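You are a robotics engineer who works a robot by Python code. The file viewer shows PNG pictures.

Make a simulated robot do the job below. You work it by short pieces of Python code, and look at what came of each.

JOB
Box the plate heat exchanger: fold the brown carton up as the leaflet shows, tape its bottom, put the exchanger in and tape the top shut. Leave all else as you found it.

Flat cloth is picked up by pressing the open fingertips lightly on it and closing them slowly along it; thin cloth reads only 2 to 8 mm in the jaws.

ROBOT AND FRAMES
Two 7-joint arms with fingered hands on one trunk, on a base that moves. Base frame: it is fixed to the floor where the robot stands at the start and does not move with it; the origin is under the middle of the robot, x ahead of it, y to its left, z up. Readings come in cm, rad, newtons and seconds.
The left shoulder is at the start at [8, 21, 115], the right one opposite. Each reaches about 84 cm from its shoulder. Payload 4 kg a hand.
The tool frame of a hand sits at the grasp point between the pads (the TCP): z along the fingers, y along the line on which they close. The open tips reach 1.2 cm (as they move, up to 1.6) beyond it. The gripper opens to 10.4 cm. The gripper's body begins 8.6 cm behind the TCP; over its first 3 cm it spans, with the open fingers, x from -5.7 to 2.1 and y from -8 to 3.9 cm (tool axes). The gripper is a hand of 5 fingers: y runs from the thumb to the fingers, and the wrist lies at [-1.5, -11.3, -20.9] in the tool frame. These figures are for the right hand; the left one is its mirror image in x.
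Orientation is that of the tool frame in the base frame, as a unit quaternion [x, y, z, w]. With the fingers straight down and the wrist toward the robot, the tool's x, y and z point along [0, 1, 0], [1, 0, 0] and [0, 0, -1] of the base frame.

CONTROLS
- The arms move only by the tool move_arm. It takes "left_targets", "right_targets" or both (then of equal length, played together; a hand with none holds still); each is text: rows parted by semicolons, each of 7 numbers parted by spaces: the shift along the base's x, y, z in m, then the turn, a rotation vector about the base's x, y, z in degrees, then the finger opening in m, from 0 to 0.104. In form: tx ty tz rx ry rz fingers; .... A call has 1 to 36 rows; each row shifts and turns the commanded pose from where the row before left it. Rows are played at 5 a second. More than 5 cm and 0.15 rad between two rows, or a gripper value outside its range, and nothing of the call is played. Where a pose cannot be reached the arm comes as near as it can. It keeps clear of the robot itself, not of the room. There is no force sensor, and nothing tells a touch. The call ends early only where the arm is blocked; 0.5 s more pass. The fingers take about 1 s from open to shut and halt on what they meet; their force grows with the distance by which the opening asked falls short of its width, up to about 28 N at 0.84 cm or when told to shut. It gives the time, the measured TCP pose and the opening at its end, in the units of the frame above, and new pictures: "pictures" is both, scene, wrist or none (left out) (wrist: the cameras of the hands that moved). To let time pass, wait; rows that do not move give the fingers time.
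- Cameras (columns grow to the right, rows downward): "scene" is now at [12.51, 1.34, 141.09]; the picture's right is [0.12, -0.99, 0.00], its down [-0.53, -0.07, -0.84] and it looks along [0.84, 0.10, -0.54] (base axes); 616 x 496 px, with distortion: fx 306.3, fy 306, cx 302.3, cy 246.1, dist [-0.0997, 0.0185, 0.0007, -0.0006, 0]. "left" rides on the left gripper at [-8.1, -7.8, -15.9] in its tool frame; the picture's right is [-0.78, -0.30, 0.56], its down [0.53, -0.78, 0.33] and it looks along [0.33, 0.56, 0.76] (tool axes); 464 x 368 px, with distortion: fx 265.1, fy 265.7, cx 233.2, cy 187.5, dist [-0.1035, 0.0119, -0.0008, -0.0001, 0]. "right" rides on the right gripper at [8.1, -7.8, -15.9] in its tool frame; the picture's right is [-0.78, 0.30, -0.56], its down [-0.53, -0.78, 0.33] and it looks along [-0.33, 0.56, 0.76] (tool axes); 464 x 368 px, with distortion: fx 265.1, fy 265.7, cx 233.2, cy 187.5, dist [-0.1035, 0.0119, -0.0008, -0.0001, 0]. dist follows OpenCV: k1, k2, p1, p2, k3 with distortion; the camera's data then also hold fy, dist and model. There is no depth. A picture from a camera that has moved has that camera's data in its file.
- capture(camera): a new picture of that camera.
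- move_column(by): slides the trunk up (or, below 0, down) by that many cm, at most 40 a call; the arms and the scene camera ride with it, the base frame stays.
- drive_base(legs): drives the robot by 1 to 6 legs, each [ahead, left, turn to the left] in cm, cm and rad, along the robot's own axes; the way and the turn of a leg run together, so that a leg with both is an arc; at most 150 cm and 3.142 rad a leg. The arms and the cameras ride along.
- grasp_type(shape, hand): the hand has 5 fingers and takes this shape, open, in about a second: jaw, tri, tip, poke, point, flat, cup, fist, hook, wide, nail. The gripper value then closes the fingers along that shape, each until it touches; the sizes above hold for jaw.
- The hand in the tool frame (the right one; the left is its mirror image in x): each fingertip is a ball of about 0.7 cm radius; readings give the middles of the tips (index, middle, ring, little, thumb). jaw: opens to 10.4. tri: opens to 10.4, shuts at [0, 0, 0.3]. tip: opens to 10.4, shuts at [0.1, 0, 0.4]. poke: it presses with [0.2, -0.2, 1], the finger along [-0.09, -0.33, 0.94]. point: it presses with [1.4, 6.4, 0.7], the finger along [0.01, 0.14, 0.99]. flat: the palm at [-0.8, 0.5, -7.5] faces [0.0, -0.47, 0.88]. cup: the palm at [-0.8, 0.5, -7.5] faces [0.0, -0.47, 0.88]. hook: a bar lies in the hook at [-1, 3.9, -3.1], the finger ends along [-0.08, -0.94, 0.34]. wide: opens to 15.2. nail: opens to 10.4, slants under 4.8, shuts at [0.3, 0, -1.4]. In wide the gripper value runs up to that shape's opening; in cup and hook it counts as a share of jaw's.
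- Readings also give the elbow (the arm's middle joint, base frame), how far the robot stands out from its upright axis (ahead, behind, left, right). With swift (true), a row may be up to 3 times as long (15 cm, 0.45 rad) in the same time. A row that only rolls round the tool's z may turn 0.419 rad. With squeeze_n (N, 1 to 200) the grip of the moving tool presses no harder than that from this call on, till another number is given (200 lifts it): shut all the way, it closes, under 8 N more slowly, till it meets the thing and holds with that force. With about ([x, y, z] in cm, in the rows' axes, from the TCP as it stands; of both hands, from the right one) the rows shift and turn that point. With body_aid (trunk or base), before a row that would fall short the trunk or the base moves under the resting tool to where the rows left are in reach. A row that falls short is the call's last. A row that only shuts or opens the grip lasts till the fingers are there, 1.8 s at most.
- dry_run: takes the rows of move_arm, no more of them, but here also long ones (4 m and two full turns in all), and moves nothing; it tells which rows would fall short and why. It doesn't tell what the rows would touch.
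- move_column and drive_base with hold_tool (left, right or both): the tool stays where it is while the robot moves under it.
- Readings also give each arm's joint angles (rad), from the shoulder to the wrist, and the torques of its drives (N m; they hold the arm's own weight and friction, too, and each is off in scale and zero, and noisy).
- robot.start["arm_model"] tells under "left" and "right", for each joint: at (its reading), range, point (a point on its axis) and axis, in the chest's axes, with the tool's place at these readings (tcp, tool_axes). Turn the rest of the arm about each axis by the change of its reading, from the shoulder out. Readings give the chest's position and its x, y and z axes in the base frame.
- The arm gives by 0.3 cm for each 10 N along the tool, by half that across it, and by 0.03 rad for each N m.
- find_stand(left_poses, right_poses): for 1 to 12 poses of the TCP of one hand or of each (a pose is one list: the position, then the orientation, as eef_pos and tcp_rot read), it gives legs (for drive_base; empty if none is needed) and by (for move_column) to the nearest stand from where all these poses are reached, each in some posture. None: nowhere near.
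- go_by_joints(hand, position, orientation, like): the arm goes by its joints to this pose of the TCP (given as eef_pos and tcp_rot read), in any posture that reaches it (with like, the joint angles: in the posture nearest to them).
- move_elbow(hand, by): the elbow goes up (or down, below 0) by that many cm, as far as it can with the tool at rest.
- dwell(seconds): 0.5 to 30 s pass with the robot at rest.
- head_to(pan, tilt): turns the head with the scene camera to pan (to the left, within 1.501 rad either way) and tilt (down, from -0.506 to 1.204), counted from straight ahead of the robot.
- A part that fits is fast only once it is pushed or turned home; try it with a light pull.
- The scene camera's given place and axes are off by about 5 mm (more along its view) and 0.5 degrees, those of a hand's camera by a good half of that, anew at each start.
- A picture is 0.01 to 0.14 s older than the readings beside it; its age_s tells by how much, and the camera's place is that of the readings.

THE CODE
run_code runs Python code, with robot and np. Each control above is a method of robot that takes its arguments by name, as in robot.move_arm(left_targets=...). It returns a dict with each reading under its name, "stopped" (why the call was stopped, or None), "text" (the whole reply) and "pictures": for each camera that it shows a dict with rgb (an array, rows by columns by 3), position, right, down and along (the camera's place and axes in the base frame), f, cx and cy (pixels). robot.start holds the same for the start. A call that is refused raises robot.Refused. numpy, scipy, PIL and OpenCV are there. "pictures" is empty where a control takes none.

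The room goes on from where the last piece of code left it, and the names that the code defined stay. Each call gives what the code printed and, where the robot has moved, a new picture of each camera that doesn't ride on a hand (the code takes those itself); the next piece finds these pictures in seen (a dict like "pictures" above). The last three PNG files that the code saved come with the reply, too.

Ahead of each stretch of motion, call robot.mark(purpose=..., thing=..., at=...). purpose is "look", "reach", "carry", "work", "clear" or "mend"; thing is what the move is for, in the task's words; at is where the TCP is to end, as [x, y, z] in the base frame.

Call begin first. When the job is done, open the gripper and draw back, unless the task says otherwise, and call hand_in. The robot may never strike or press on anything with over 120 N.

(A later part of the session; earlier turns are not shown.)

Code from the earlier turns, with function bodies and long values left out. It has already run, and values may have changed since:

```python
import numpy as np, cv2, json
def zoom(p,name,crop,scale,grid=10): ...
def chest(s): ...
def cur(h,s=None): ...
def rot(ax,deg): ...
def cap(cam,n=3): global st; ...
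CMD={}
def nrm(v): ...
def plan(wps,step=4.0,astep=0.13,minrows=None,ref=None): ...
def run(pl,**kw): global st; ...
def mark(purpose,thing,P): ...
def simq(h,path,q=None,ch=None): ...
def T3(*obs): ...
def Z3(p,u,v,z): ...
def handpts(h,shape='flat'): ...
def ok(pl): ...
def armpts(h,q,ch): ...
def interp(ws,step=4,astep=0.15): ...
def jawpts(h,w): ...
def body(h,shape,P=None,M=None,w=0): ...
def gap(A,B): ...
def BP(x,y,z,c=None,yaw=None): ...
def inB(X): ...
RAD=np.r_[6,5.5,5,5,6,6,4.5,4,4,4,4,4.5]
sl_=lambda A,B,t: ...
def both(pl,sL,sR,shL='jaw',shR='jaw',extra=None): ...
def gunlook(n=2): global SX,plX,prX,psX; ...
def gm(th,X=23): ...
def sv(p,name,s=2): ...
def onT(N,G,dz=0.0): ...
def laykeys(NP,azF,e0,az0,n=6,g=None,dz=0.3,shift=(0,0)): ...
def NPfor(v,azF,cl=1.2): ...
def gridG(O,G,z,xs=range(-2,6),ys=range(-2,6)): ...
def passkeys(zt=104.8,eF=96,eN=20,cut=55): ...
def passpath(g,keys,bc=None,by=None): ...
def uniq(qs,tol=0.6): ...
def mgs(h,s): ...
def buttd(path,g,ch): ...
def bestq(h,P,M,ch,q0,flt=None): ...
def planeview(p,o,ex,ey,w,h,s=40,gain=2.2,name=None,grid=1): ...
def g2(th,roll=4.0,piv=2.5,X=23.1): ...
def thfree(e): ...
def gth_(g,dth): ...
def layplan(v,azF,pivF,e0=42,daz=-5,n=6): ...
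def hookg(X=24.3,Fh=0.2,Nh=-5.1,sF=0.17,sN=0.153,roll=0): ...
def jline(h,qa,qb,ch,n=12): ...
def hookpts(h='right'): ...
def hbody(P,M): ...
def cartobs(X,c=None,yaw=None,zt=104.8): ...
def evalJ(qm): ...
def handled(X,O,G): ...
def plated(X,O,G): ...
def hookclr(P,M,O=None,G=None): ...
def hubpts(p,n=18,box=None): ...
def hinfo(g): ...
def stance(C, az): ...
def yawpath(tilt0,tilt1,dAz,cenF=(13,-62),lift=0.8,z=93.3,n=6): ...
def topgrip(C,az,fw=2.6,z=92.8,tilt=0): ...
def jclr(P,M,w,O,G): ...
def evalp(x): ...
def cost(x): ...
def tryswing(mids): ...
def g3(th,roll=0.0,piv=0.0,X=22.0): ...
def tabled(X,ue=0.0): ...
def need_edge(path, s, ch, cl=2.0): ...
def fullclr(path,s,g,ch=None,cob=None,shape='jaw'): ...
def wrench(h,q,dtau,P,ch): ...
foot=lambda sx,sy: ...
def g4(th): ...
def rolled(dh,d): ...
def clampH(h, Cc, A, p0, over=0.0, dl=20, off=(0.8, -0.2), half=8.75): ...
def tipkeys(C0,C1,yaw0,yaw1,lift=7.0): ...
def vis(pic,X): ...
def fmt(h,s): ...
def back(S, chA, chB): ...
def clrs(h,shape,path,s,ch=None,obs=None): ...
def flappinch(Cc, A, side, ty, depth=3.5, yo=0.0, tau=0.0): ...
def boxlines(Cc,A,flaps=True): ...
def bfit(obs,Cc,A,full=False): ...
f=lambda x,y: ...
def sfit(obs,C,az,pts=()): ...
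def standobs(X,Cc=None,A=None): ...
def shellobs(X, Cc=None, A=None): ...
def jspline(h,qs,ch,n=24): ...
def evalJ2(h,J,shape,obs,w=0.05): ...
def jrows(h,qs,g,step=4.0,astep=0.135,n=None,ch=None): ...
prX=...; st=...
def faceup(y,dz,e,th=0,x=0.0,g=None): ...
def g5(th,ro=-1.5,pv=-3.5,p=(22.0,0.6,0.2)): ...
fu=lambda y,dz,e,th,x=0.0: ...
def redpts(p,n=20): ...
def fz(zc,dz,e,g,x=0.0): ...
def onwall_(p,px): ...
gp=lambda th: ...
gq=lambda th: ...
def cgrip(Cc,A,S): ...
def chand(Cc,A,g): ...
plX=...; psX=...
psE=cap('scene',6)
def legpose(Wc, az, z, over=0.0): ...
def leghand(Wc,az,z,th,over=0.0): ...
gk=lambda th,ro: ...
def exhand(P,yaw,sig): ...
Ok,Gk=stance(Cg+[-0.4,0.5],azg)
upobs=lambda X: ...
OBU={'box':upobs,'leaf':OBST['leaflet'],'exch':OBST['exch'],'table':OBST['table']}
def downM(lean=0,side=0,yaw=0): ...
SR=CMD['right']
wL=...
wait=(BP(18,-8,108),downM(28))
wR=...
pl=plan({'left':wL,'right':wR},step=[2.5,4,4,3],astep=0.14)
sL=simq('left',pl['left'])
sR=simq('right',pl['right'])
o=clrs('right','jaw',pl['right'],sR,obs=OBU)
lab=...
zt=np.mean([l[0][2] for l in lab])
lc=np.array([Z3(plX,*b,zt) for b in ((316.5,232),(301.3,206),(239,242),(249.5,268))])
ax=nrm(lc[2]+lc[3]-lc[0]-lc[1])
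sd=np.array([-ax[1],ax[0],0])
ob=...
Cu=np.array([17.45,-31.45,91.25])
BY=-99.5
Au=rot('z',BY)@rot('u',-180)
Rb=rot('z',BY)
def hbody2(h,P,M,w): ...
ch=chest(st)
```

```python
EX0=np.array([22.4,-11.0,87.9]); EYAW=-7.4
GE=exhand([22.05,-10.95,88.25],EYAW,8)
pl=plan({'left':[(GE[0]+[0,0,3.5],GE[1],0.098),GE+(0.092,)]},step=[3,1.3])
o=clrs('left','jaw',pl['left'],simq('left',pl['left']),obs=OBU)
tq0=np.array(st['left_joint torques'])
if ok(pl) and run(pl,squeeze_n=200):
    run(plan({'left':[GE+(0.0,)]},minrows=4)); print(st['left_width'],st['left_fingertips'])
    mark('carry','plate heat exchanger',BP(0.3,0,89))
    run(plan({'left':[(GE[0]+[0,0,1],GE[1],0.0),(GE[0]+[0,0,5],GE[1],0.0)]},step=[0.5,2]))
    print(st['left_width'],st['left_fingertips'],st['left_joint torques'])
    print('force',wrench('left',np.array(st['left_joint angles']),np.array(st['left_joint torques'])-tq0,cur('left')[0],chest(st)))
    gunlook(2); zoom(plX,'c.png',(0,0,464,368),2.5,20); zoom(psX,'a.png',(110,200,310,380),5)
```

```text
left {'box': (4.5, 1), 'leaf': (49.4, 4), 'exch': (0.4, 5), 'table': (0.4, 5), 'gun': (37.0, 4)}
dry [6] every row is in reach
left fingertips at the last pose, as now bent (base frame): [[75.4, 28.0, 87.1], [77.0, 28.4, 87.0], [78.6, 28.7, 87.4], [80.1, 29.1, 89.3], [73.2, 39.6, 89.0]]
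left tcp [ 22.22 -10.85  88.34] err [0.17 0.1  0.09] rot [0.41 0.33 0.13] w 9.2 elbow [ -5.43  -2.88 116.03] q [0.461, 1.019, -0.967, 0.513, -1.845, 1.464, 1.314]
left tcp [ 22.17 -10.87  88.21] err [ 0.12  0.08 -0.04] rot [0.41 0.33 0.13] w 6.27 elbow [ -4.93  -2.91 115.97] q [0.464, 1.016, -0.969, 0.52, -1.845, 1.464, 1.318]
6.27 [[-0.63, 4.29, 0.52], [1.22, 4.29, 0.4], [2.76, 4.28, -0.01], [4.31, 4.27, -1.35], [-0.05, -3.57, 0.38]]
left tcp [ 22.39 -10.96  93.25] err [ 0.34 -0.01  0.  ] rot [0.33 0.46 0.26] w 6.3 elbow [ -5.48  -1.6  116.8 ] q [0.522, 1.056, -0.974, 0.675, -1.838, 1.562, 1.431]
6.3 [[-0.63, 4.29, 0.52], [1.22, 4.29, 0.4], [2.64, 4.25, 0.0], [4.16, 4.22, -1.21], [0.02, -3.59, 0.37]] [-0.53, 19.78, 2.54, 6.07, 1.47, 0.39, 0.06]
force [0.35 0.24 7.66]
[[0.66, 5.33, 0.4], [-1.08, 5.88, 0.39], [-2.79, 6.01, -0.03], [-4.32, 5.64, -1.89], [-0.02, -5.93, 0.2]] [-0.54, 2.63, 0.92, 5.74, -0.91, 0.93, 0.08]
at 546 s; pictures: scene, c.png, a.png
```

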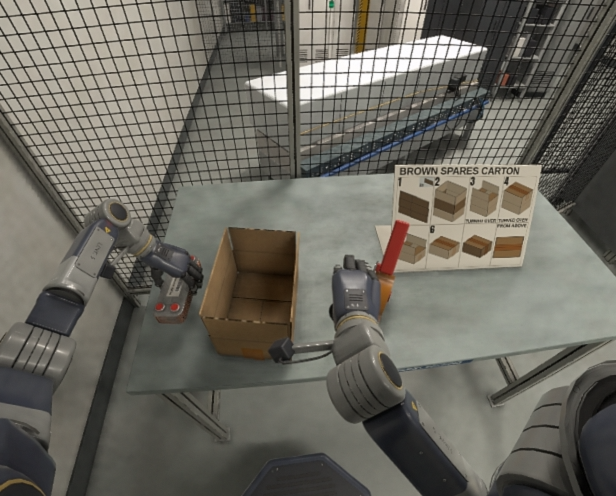

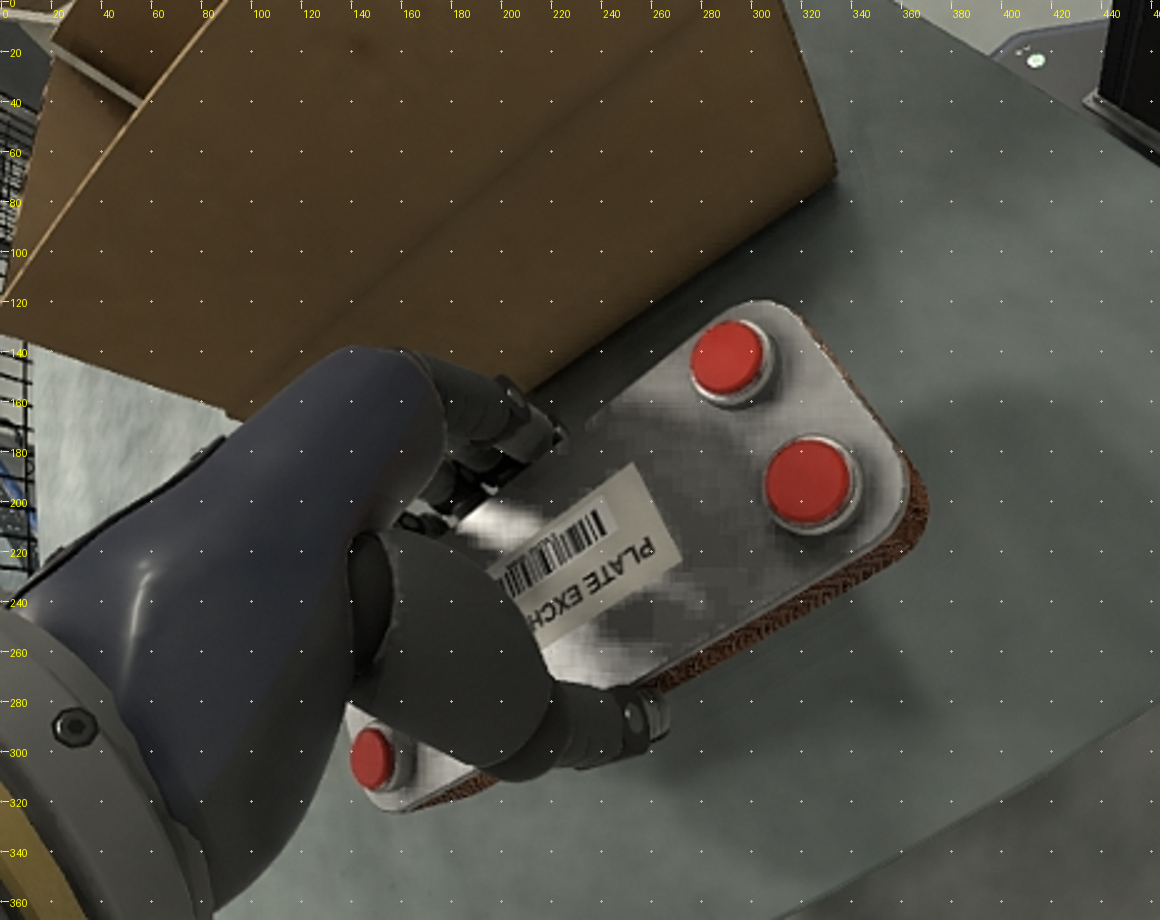

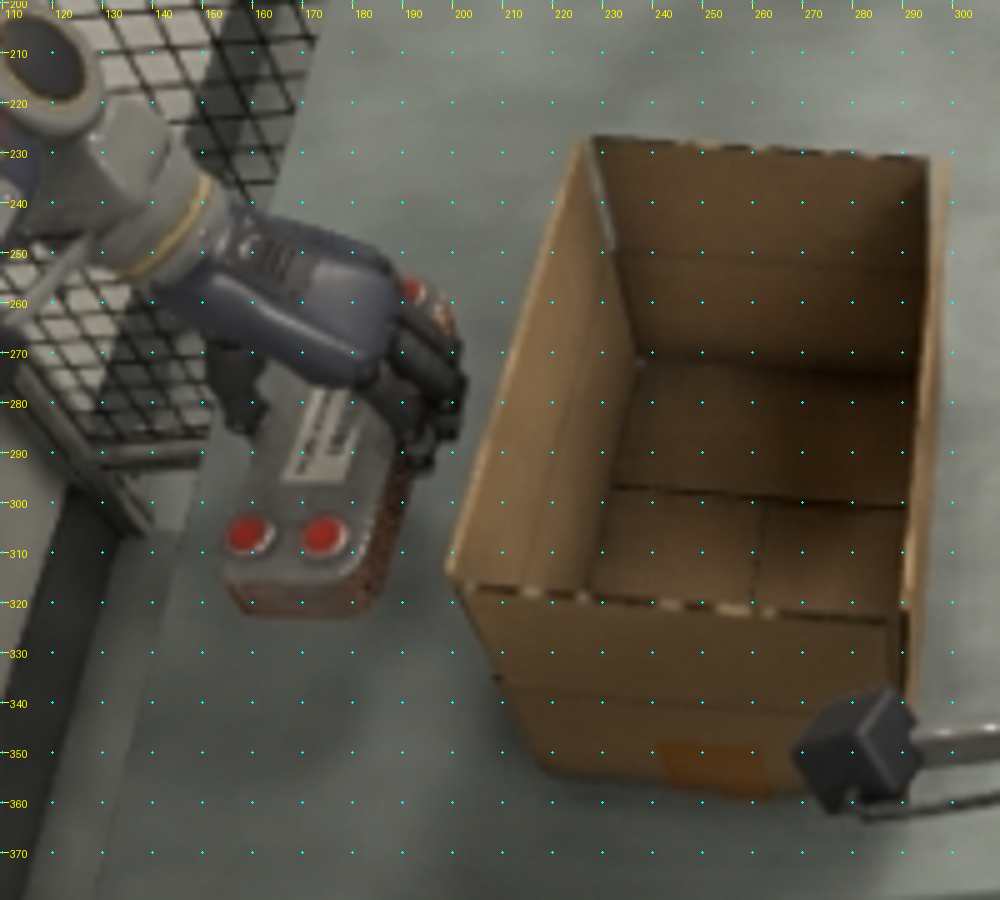

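```python
ob=[(plX,322.5,191.5,(-7.5,1.75,2.7)),(plX,290,142.5,(-7.5,-1.75,2.7)),(plX,148.5,303,(7.5,1.75,2.7)),(plX,272.5,222.5,(-3.95,1.47,1.95)),(plX,252.5,184.5,(-3.95,-1.47,1.95)),
    (psX,158.5,306,(-7.5,1.75,2.7)),(psX,174,306.5,(-7.5,-1.75,2.7)),(psX,191.5,258,(7.5,-1.75,2.7))]
Ce,Ae=bfit(ob,EX0+[0,0,5],rot('z',EYAW),True)
gE=cgrip(Ce,Ae,cur('left')); print(gE[0].round(2),gE[1].round(2))
EXC_=np.array([[x,y,z] for x in (-9.55,-3,3,9.55) for y in (-3.5,3.5) for z in (-1.9,1.9)])
Ain=rot('z',BY+90)@rot('u',0)
for ro in (0,3):
    A=Ain@rot('u',ro); P,M,_=chand(BP(0.7,0.2,88.7),A,gE); B=hbody2('left',P,M,0.082); L=(B[:,:3]-Cu)@Au; d=upobs(B[:,:3])-B[:,3]
    print(ro,'tilt',np.degrees(np.arccos(-M[2,2])).round(1),inB(P).round(2),'finger side %.1f'%(8.4-(L[:,0]+B[:,3])[L[:,2]>-13.6]).min(),'thumb side %.1f'%d[(L[:,0]<0)&(L[:,2]<0)].min(),'cam',inB(P+M@[-8.1,-7.8,-15.9]).round(1))
```

```text
C [ 22.43 -11.31  93.05] x [ 0.99 -0.1  -0.07] z [ 0.07 -0.02  1.  ] yaw -6.1 [[-0.3, -0.0], [0.2, -0.0], [-0.0, -0.1], [0.1, 0.9], [-0.2, -0.6], [0.5, 0.3], [-0.1, 0.2], [-1.3, 0.5]]
[-0.1   0.34  0.19] [[ 1.   -0.01  0.06]
 [-0.02 -0.99  0.13]
 [ 0.06 -0.13 -0.99]]
0 tilt 8.2 [ 0.36  0.1  88.89] finger side 1.3 thumb side -0.1 cam [ -5.5  -8.9 105.1]
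3 tilt 11.0 [ 0.37  0.1  88.91] finger side 1.1 thumb side 0.7 cam [ -4.6  -8.9 105.4]
at 546 s; pictures: none, as the robot has not moved
```

```python
Ain=rot('z',BY+90)@rot('u',3.5); Cin=BP(0.7,0.2,88.85)
KE=[(np.array([21.5,-11.8,104.0]),sl_(Ae,Ain,0.4)),(np.array([20.3,-17,109.3]),sl_(Ae,Ain,0.7)),(Cin+[0.5,2.5,20.2],Ain),(Cin+[0,0,14],Ain),(Cin+[0,0,1.1],Ain)]
pl=plan({'left':[chand(c,A,gE) for c,A in KE]},step=[3.5,3.2,3.2,2.5,2.3],astep=0.1); sL=simq('left',pl['left']); print(len(sL),fmt('left',sL))
ce=[];chd=[]
for (p,m,g),x in zip(pl['left'],sL):
    A=m@gE[1].T; c=p-A@gE[0]; ce.append(upobs(c+EXC_@A.T).min()); B=np.r_[hbody2('left',p,m,0.07),np.c_[armpts('left',x[0],ch),RAD][:-1]]; chd.append((upobs(B[:,:3])-B[:,3]).min())
print(np.round(ce,1),np.round(chd,1)); both({'left':pl['left'],'right':[CMD['right']+(0.104,)]*len(sL)},sL,[(np.array(st['right_joint angles']),)]*len(sL))
```

```text
21 e0.0 m[1.3, 1.0, 1.5, 0.7, 0.9, 0.2, 0.9]
[7.8 7.7 7.6 7.5 6.5 4.8 3.5 2.2 3.  2.8 2.8 2.9 2.2 2.1 2.1 2.1 2.1 2.1 2.1 2.1 1.2] [5.9 5.8 5.6 5.7 5.5 4.4 3.4 2.8 3.8 4.7 4.3 4.6 4.2 3.1 1.9 1.6 1.6 1.6 1.6 1.6 1.2]
between [23.3, 23.5, 23.6, 23.6, 23.6, 23.6, 23.5, 23.3, 21.2, 18.2, 15.6, 13.8, 12.6, 11.6, 11.2, 11.3, 11.7, 12.5, 13.5, 14.7, 16.1]
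at 546 s; pictures: none, as the robot has not moved
```

```python
if ok(pl) and run(pl):
    gunlook(2); zoom(plX,'c.png',(0,0,464,368),2.5,20); zoom(psX,'a.png',(150,190,330,380),5); zoom(prX,'b.png',(0,0,232,368),2.5,20); print(st['left_joint torques'])
```

```text
dry [21] every row is in reach
left fingertips at the last pose, as now bent (base frame): [[78.0, 8.5, 88.8], [79.7, 8.8, 89.0], [81.3, 9.0, 89.5], [82.7, 9.2, 90.8], [77.1, 16.2, 90.4]]
left tcp [ 17.61 -32.09  90.32] err [ 0.12 -0.26  0.16] rot [0.08 0.06 0.02] w 6.29 elbow [ -5.81  -7.56 112.65] q [0.286, 0.864, -1.093, 1.038, -1.99, 1.328, 1.881]
[[0.66, 5.33, 0.4], [-1.08, 5.88, 0.39], [-2.79, 6.01, -0.03], [-4.32, 5.64, -1.89], [-0.02, -5.93, 0.2]] [-0.57, 1.8, 0.98, 5.72, -0.87, 0.93, 0.11]
[0.06, 16.01, 3.45, 7.36, 1.2, -0.33, 0.07]
at 551 s; pictures: scene, c.png, a.png, b.png
```

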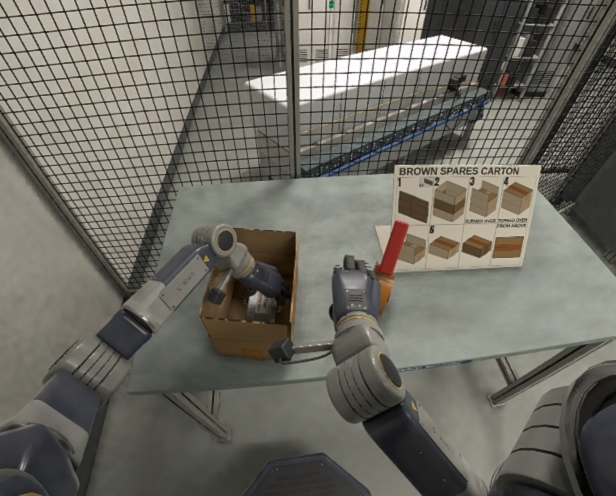

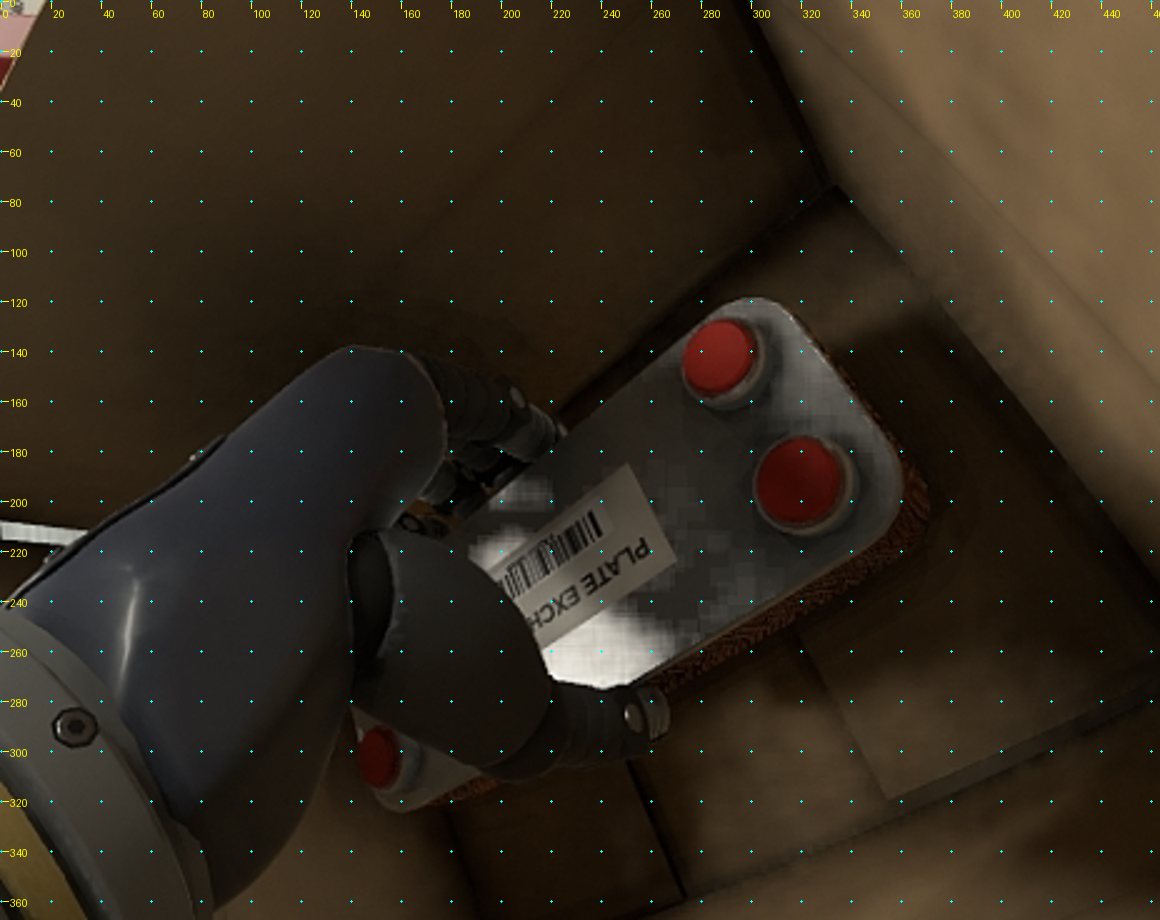

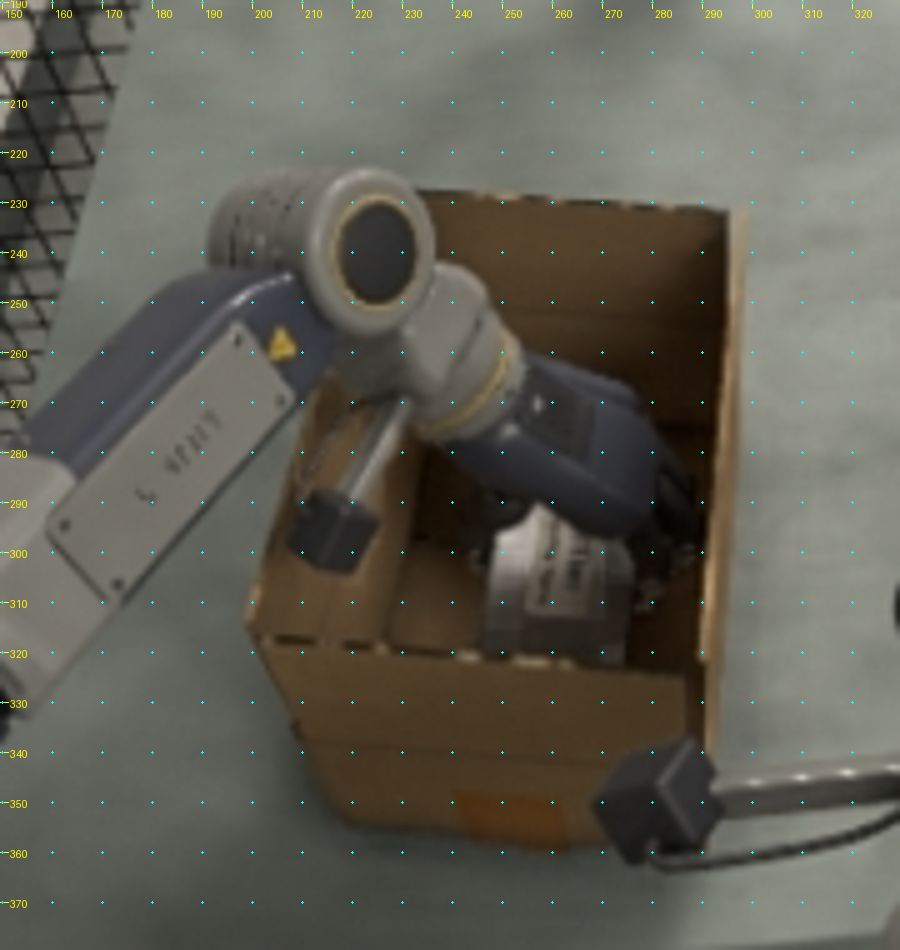

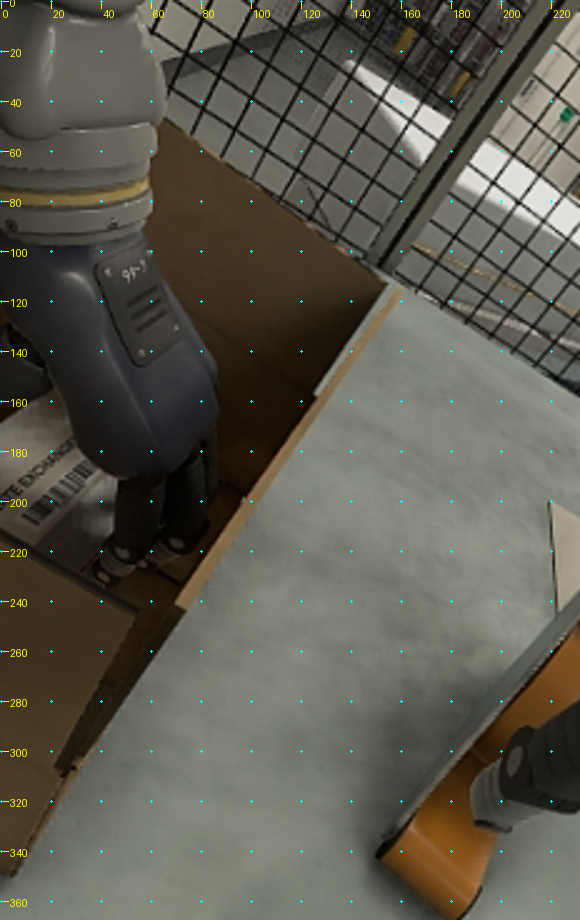

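```python
Sset=chand(Cin+[0,0,-0.4],Ain,gE)
run(plan({'left':[Sset]},step=0.5)); print(st['left_joint torques'])
mark('clear','plate heat exchanger',Sset[0]+[0,0,18])
run(plan({'left':[Sset[:2]+(0.082,)]},minrows=3))
PF=exhand(BP(-8.6,0.5,102.6),BY+90,2)
wL=[(Sset[0]+[0,0.2,5],Sset[1],0.082),(Sset[0]+[0,0.8,18.3],Sset[1],0.075),(PF[0]+[0,0,5.0],PF[1],0.05)]
pl=plan({'left':wL},step=[2,3.5,3.5]); sL=simq('left',pl['left']); print(fmt('left',sL))
chd=[(lambda B:(shellobs(B[:,:3],Cu,Au)-B[:,3]).min())(hbody2('left',p,m,g)) for p,m,g in pl['left']]; print(np.round(chd,1))
if min(chd)>0.6 and ok(pl) and run(pl):
    gunlook(2); zoom(plX,'c.png',(0,0,464,368),2.5,20); zoom(psX,'a.png',(150,190,330,380),5); zoom(prX,'b.png',(0,0,232,368),2.5,20)
```

```text
left tcp [ 17.76 -31.95  88.98] err [ 0.27 -0.11  0.32] rot [-0.31 -0.07 -0.01] w 6.29 elbow [ -6.13  -7.79 112.15] q [0.281, 0.85, -1.096, 1.011, -1.99, 1.3, 1.854]
[-0.19, 13.75, 2.61, 5.8, 0.89, -0.23, 0.04]
left tcp [ 17.62 -31.9   88.61] err [ 0.13 -0.07 -0.05] rot [-0.04  0.08  0.13] w 8.16 elbow [ -6.38  -8.02 112.12] q [0.279, 0.845, -1.098, 1.002, -1.991, 1.293, 1.85]
e0.0 m[1.4, 1.0, 1.5, 1.0, 0.9, 0.3, 0.9]
[1.  1.2 1.3 1.4 1.6 2.8 3.7 3.  2.  3. ]
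dry [10] every row is in reach
left fingertips at the last pose, as now bent (base frame): [[76.8, 16.7, 107.0], [78.4, 17.1, 107.0], [80.0, 17.3, 107.4], [81.5, 17.5, 108.9], [75.4, 26.4, 107.4]]
left tcp [ 19.35 -23.04 107.37] err [-0.02  0.01 -0.23] rot [-0.    0.15 -0.13] w 4.52 elbow [ -3.52  -2.87 118.39] q [0.457, 1.107, -0.864, 1.098, -1.731, 1.745, 1.878]
[[0.66, 5.33, 0.4], [-1.08, 5.88, 0.39], [-2.79, 6.01, -0.03], [-4.32, 5.64, -1.89], [-0.02, -5.93, 0.2]] [-0.43, 2.26, 0.99, 5.55, -0.87, 0.9, 0.07]
at 557 s; pictures: scene, c.png, a.png, b.png
```

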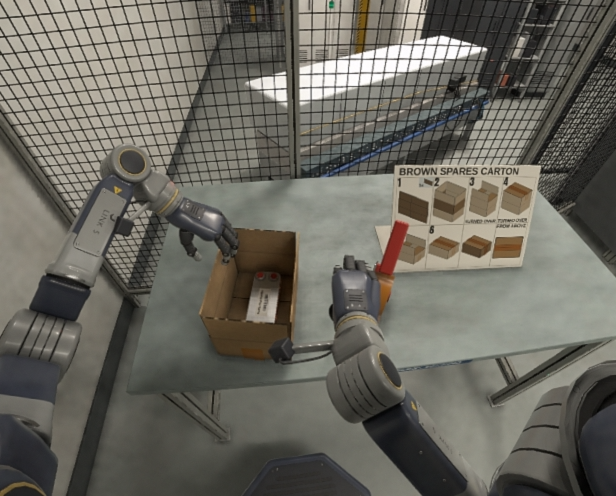

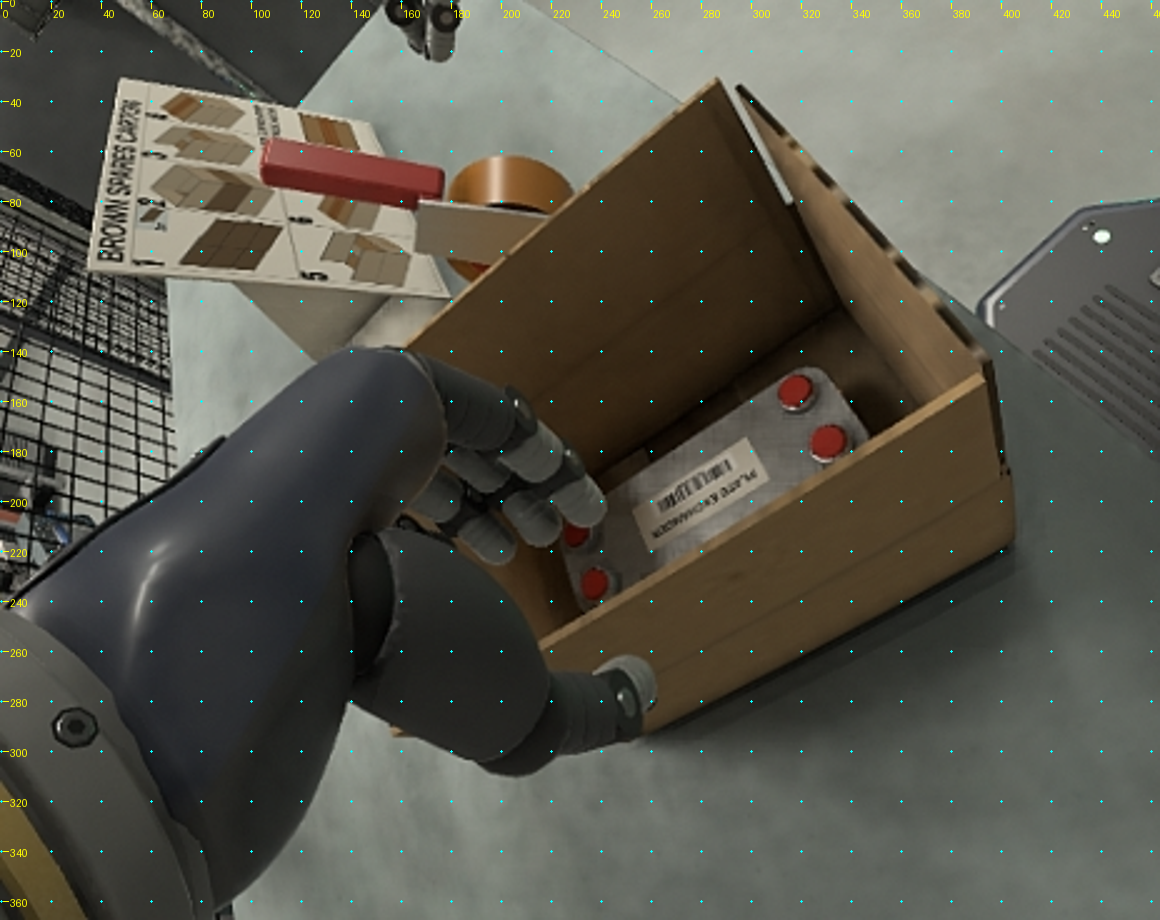

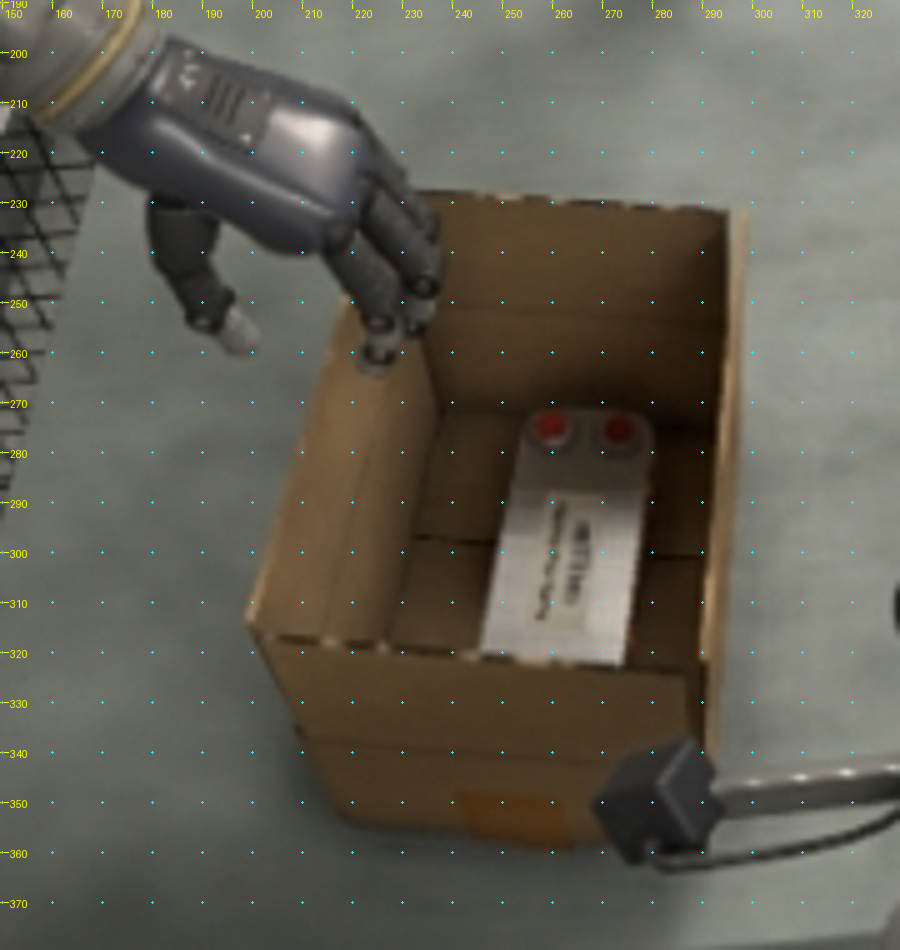

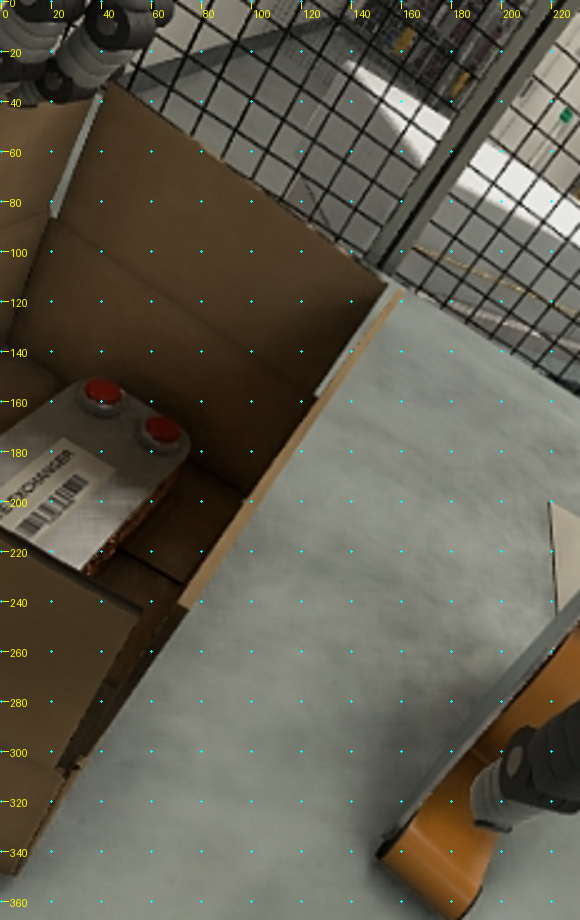

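```python
for nm,o in (('nearS R',((plX,295,34.5),(psX,286.5,324),(prX,55.5,244))),('nearS L',((plX,393,143),(psX,202,316.3))),('farS R',((psX,295,231.5),(prX,154.5,112.5))),('longL near',((plX,393,151),(psX,199.5,313))),('longR near',((plX,287,31),(prX,73,243))),('longR far',((psX,297.5,231.5),(prX,160,116))),
             ('hinge nearR',((plX,316,80.5),(prX,27,307))),('hinge nearL',((plX,402.5,188),(psX,209,335.5))),('cap',((plX,237.5,232.5),(psX,259.5,274.5),(prX,40.5,155.5)))):
    X,e=T3(*o); print(nm,inB(X).round(2),e)
```

```text
nearS R [  8.3  -12.23 104.48] [0.04, 0.1, 0.11]
nearS L [ -7.77 -11.95 104.94] [0.02, 0.02]
farS R [  8.17  11.56 104.65] [0.06, 0.06]
longL near [ -8.35 -11.51 105.25] [0.04, 0.04]
longR near [  9.02 -11.83 104.88] [0.01, 0.01]
longR far [  8.88  11.5  104.74] [0.05, 0.05]
hinge nearR [  8.53 -12.17  96.59] [0.11, 0.11]
hinge nearL [ -8.44 -11.99  96.55] [0.05, 0.05]
cap [-1.1   7.88 91.81] [0.01, 0.03, 0.03]
at 557 s; pictures: none, as the robot has not moved
```

```python
BC_=BP(0.1,-0.25,0)[:2]; Cu=np.r_[BC_,91.3]; ZR=96.5
TH_=np.array([0,-5.7,0.2]); FI_=np.array([0,5.7,0.4])
def sfl(sg,phi,r=6.4,off=0.9):
    p=np.radians(phi); return sg*(11.95-r*np.sin(p)+off*np.cos(p)),ZR+r*np.cos(p)+off*np.sin(p)
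def rtip(tp,yz,lean,x=1.9,g=0.1):
    M=downM(lean); return BP(x,*yz)-M@tp,M,g
def flapobs(X,pN=0,pF=0,pL=0,pR=0):
    L=(X-np.r_[BC_,0])@Rb; out=[]
    for ax,sg,hg,hw,ph in ((1,-1,11.95,8.25,pN),(1,1,11.95,8.25,pF),(0,-1,8.6,11.7,pL),(0,1,8.6,11.7,pR)):
        if ph is None: continue
        p=np.radians(ph); a=hg-sg*L[:,ax]; z=L[:,2]-ZR; s=a*np.sin(p)+z*np.cos(p); n=a*np.cos(p)-z*np.sin(p)
        d=np.abs(np.c_[s-4.2,n,L[:,1-ax]])-[4.2,0.18,hw]; out.append(np.linalg.norm(np.maximum(d,0),axis=1)+np.minimum(d.max(1),0))
    return np.min(out,0)
PF=exhand(BP(-8.65,0.7,102.7),BY+90,2)
wR=[rtip(FI_,(6,111),16,x=9),rtip(FI_,(13.7,107),4,x=2.3),rtip(FI_,(13.6,102.9),0)]
wL=[(PF[0]+[0,0,2],PF[1],0.03),PF+(0.02,),PF+(0.0,)]
pl=plan({'left':wL,'right':wR},step=[4,3.5,1.5],astep=0.12); sL=simq('left',pl['left']); sR=simq('right',pl['right']); print(len(sR),fmt('left',sL),fmt('right',sR),sR[-1][0],sR[-1][2])
def rclr(path,s,**kw): return np.round([(lambda B:(flapobs(B[:,:3],**kw)-B[:,3]).min())(np.r_[hbody2('right',p,m,g),np.c_[armpts('right',x[0],chest(st)),RAD][:-1]]) for (p,m,g),x in zip(path,s)],1)
print(rclr(pl['right'],sR))
def between(pL,pR,sL,sR,shL='jaw'):
    ch=chest(st); print('between',np.round([gap(np.r_[hbody2('left',*a) if shL=='jaw' else body('left','flat',a[0],a[1]),np.c_[armpts('left',x[0],ch),RAD][:-1]],np.r_[hbody2('right',*b),np.c_[armpts('right',y[0],ch),RAD][:-1]]) for a,b,x,y in zip(pL,pR,sL,sR)],1))
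between(pl['left'],pl['right'],sL,sR)
farK=[rtip(FI_,sfl(1,p),0) for p in (0,20,40,60,80,100,122)]
s2=simq('right',farK,sR[-1][0]); print(fmt('right',s2),rclr(farK,s2,pF=None)); between([PF+(0.005,)]*7,farK,[sL[-1]]*7,s2)
nearK=[rtip(FI_,(6.6,99),4),rtip(FI_,(5.2,106),12),rtip(TH_,(-8,107.3),20),rtip(TH_,(-13.6,106.6),20),rtip(TH_,(-13.5,102.9),20)]+[rtip(TH_,sfl(-1,p,6.1),l) for p,l in ((0,20),(20,20),(40,20),(60,18),(78,12),(92,0))]
s3=simq('right',nearK,s2[-1][0]); print(fmt('right',s3),rclr(nearK,s3,pN=None,pF=None),rclr(nearK[:5],s3,pF=None),rclr(nearK,s3,pN=None,pF=60)); between([PF+(0.005,)]*11,nearK,[sL[-1]]*11,s3)
print([inB(p+m@FI_).round(1).tolist() for p,m,g in nearK])
```

```text
10 e0.0 m[1.4, 1.1, 1.7, 1.0, 1.1, 0.3, 1.1] e0.0 m[1.3, 1.2, 2.4, 0.3, 2.1, 0.4, 2.3] [-0.54  0.77  0.02  1.24 -0.42 -1.49  0.63] [ -9.4  -47.81 109.77]
[6.3 4.4 2.9 2.4 2.9 3.  1.9 1.  0.7 0.7]
between [18.3 16.1 13.9 11.8  9.6  6.7  4.7  3.9  3.1  2.4]
e0.0 m[1.2, 1.4, 2.5, 1.1, 2.4, 0.4, 2.2] [1.8 1.5 1.4 1.3 1.3 0.7 0.7]
between [2.7 3.5 4.  3.8 3.4 3.4 3.5]
e0.0 m[1.0, 1.5, 2.3, 0.7, 2.0, 0.3, 2.0] [1.3 3.  6.1 6.1 3.5 3.2 3.2 2.6 1.6 1.3 0.8] [1.3 3.  3.7 1.4 0.6] [-0.8  3.   6.1  6.1  3.5  3.2  3.2  2.6  1.6 -0.7 -1. ]
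between [3.5 4.4 5.1 5.7 5.  4.8 4.4 4.4 4.3 3.7 3.3]
[[1.9, 6.6, 99.0], [1.9, 5.2, 106.0], [1.9, 2.8, 111.0], [1.9, -2.8, 110.3], [1.9, -2.7, 106.6], [1.9, -2.1, 106.3], [1.9, 0.1, 106.3], [1.9, 2.1, 105.5], [1.9, 3.8, 103.7], [1.9, 5.0, 100.8], [1.9, 5.6, 97.0]]
at 557 s; pictures: none, as the robot has not moved
```

```python
mark('reach','far short flap',wR[-1][0])
if ok(pl) and run(pl):
    pl=plan({'right':farK},step=[1.0,1.6,1.6,1.6,1.6,1.6,1.6]); mark('work','far short flap',farK[-1][0])
    if run(pl):
        print(st['right_fingertips'],st['right_joint torques'])
        psA=cap('scene',1); zoom(psA,'a.png',(150,150,380,400),4)
        pl=plan({'right':nearK[:4]},step=[2.5,3.5,3,3],astep=0.1); mark('reach','near short flap',nearK[4][0]); run(pl)
        gunlook(2); zoom(plX,'c.png',(0,0,464,368),2.5,20); zoom(prX,'b.png',(0,0,464,368),2.5,20)
```

```text
dry [10, 10] every row is in reach
left fingertips at the last pose, as now bent (base frame): [[76.3, 18.6, 102.2], [78.1, 18.7, 102.2], [79.7, 18.8, 102.5], [81.2, 18.9, 103.7], [75.8, 24.1, 102.5]]
right fingertips at the last pose, as now bent (base frame): [[90.6, 14.2, 102.9], [91.4, 12.6, 102.9], [91.9, 11.0, 103.3], [91.9, 9.4, 105.2], [79.7, 11.3, 103.1]]
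left tcp [ 19.31 -23.11 102.63] err [ 0.01 -0.01 -0.07] rot [ 0.11  0.12 -0.13] w 0.02 elbow [ -4.96  -2.81 116.37] q [0.468, 1.026, -0.909, 1.073, -1.773, 1.67, 1.806]
right tcp [ 24.63 -34.86 103.22] err [-0.03 -0.18 -0.08] rot [-0.16  0.04 -0.05] w 9.59 elbow [ -9.81 -48.15 109.17] q [-0.541, 0.75, 0.014, 1.269, -0.417, -1.504, 0.628]
right tcp [ 16.99 -33.41  94.43] err [-0.23  0.03  0.16] rot [-0.24 -0.27 -0.05] w 9.39 elbow [-16.26 -50.99 105.32] q [-0.641, 0.463, -0.03, 1.393, -0.471, -1.41, 0.822]
[[0.57, 5.7, 0.29], [-1.09, 5.48, 0.39], [-2.8, 5.77, 0.11], [-4.25, 5.42, -1.77], [0.0, -5.81, 0.19]] [-0.38, 8.68, 0.76, 4.95, -0.33, 0.34, 0.07]
right tcp [  8.8  -32.13 108.86] err [ 0.13 -0.12  0.12] rot [ 0.02  0.19 -0.13] w 9.38 elbow [-19.47 -50.68 104.23] q [-0.85, 0.401, -0.197, 1.855, -0.848, -1.724, 0.855]
[[0.57, 5.7, 0.29], [-1.04, 5.72, 0.38], [-2.8, 5.77, 0.11], [-4.25, 5.42, -1.77], [0.0, -5.81, 0.19]] [0.08, 8.84, 1.18, 4.68, -0.85, 0.67, 0.01]
at 567 s; pictures: scene, a.png, c.png, b.png
```

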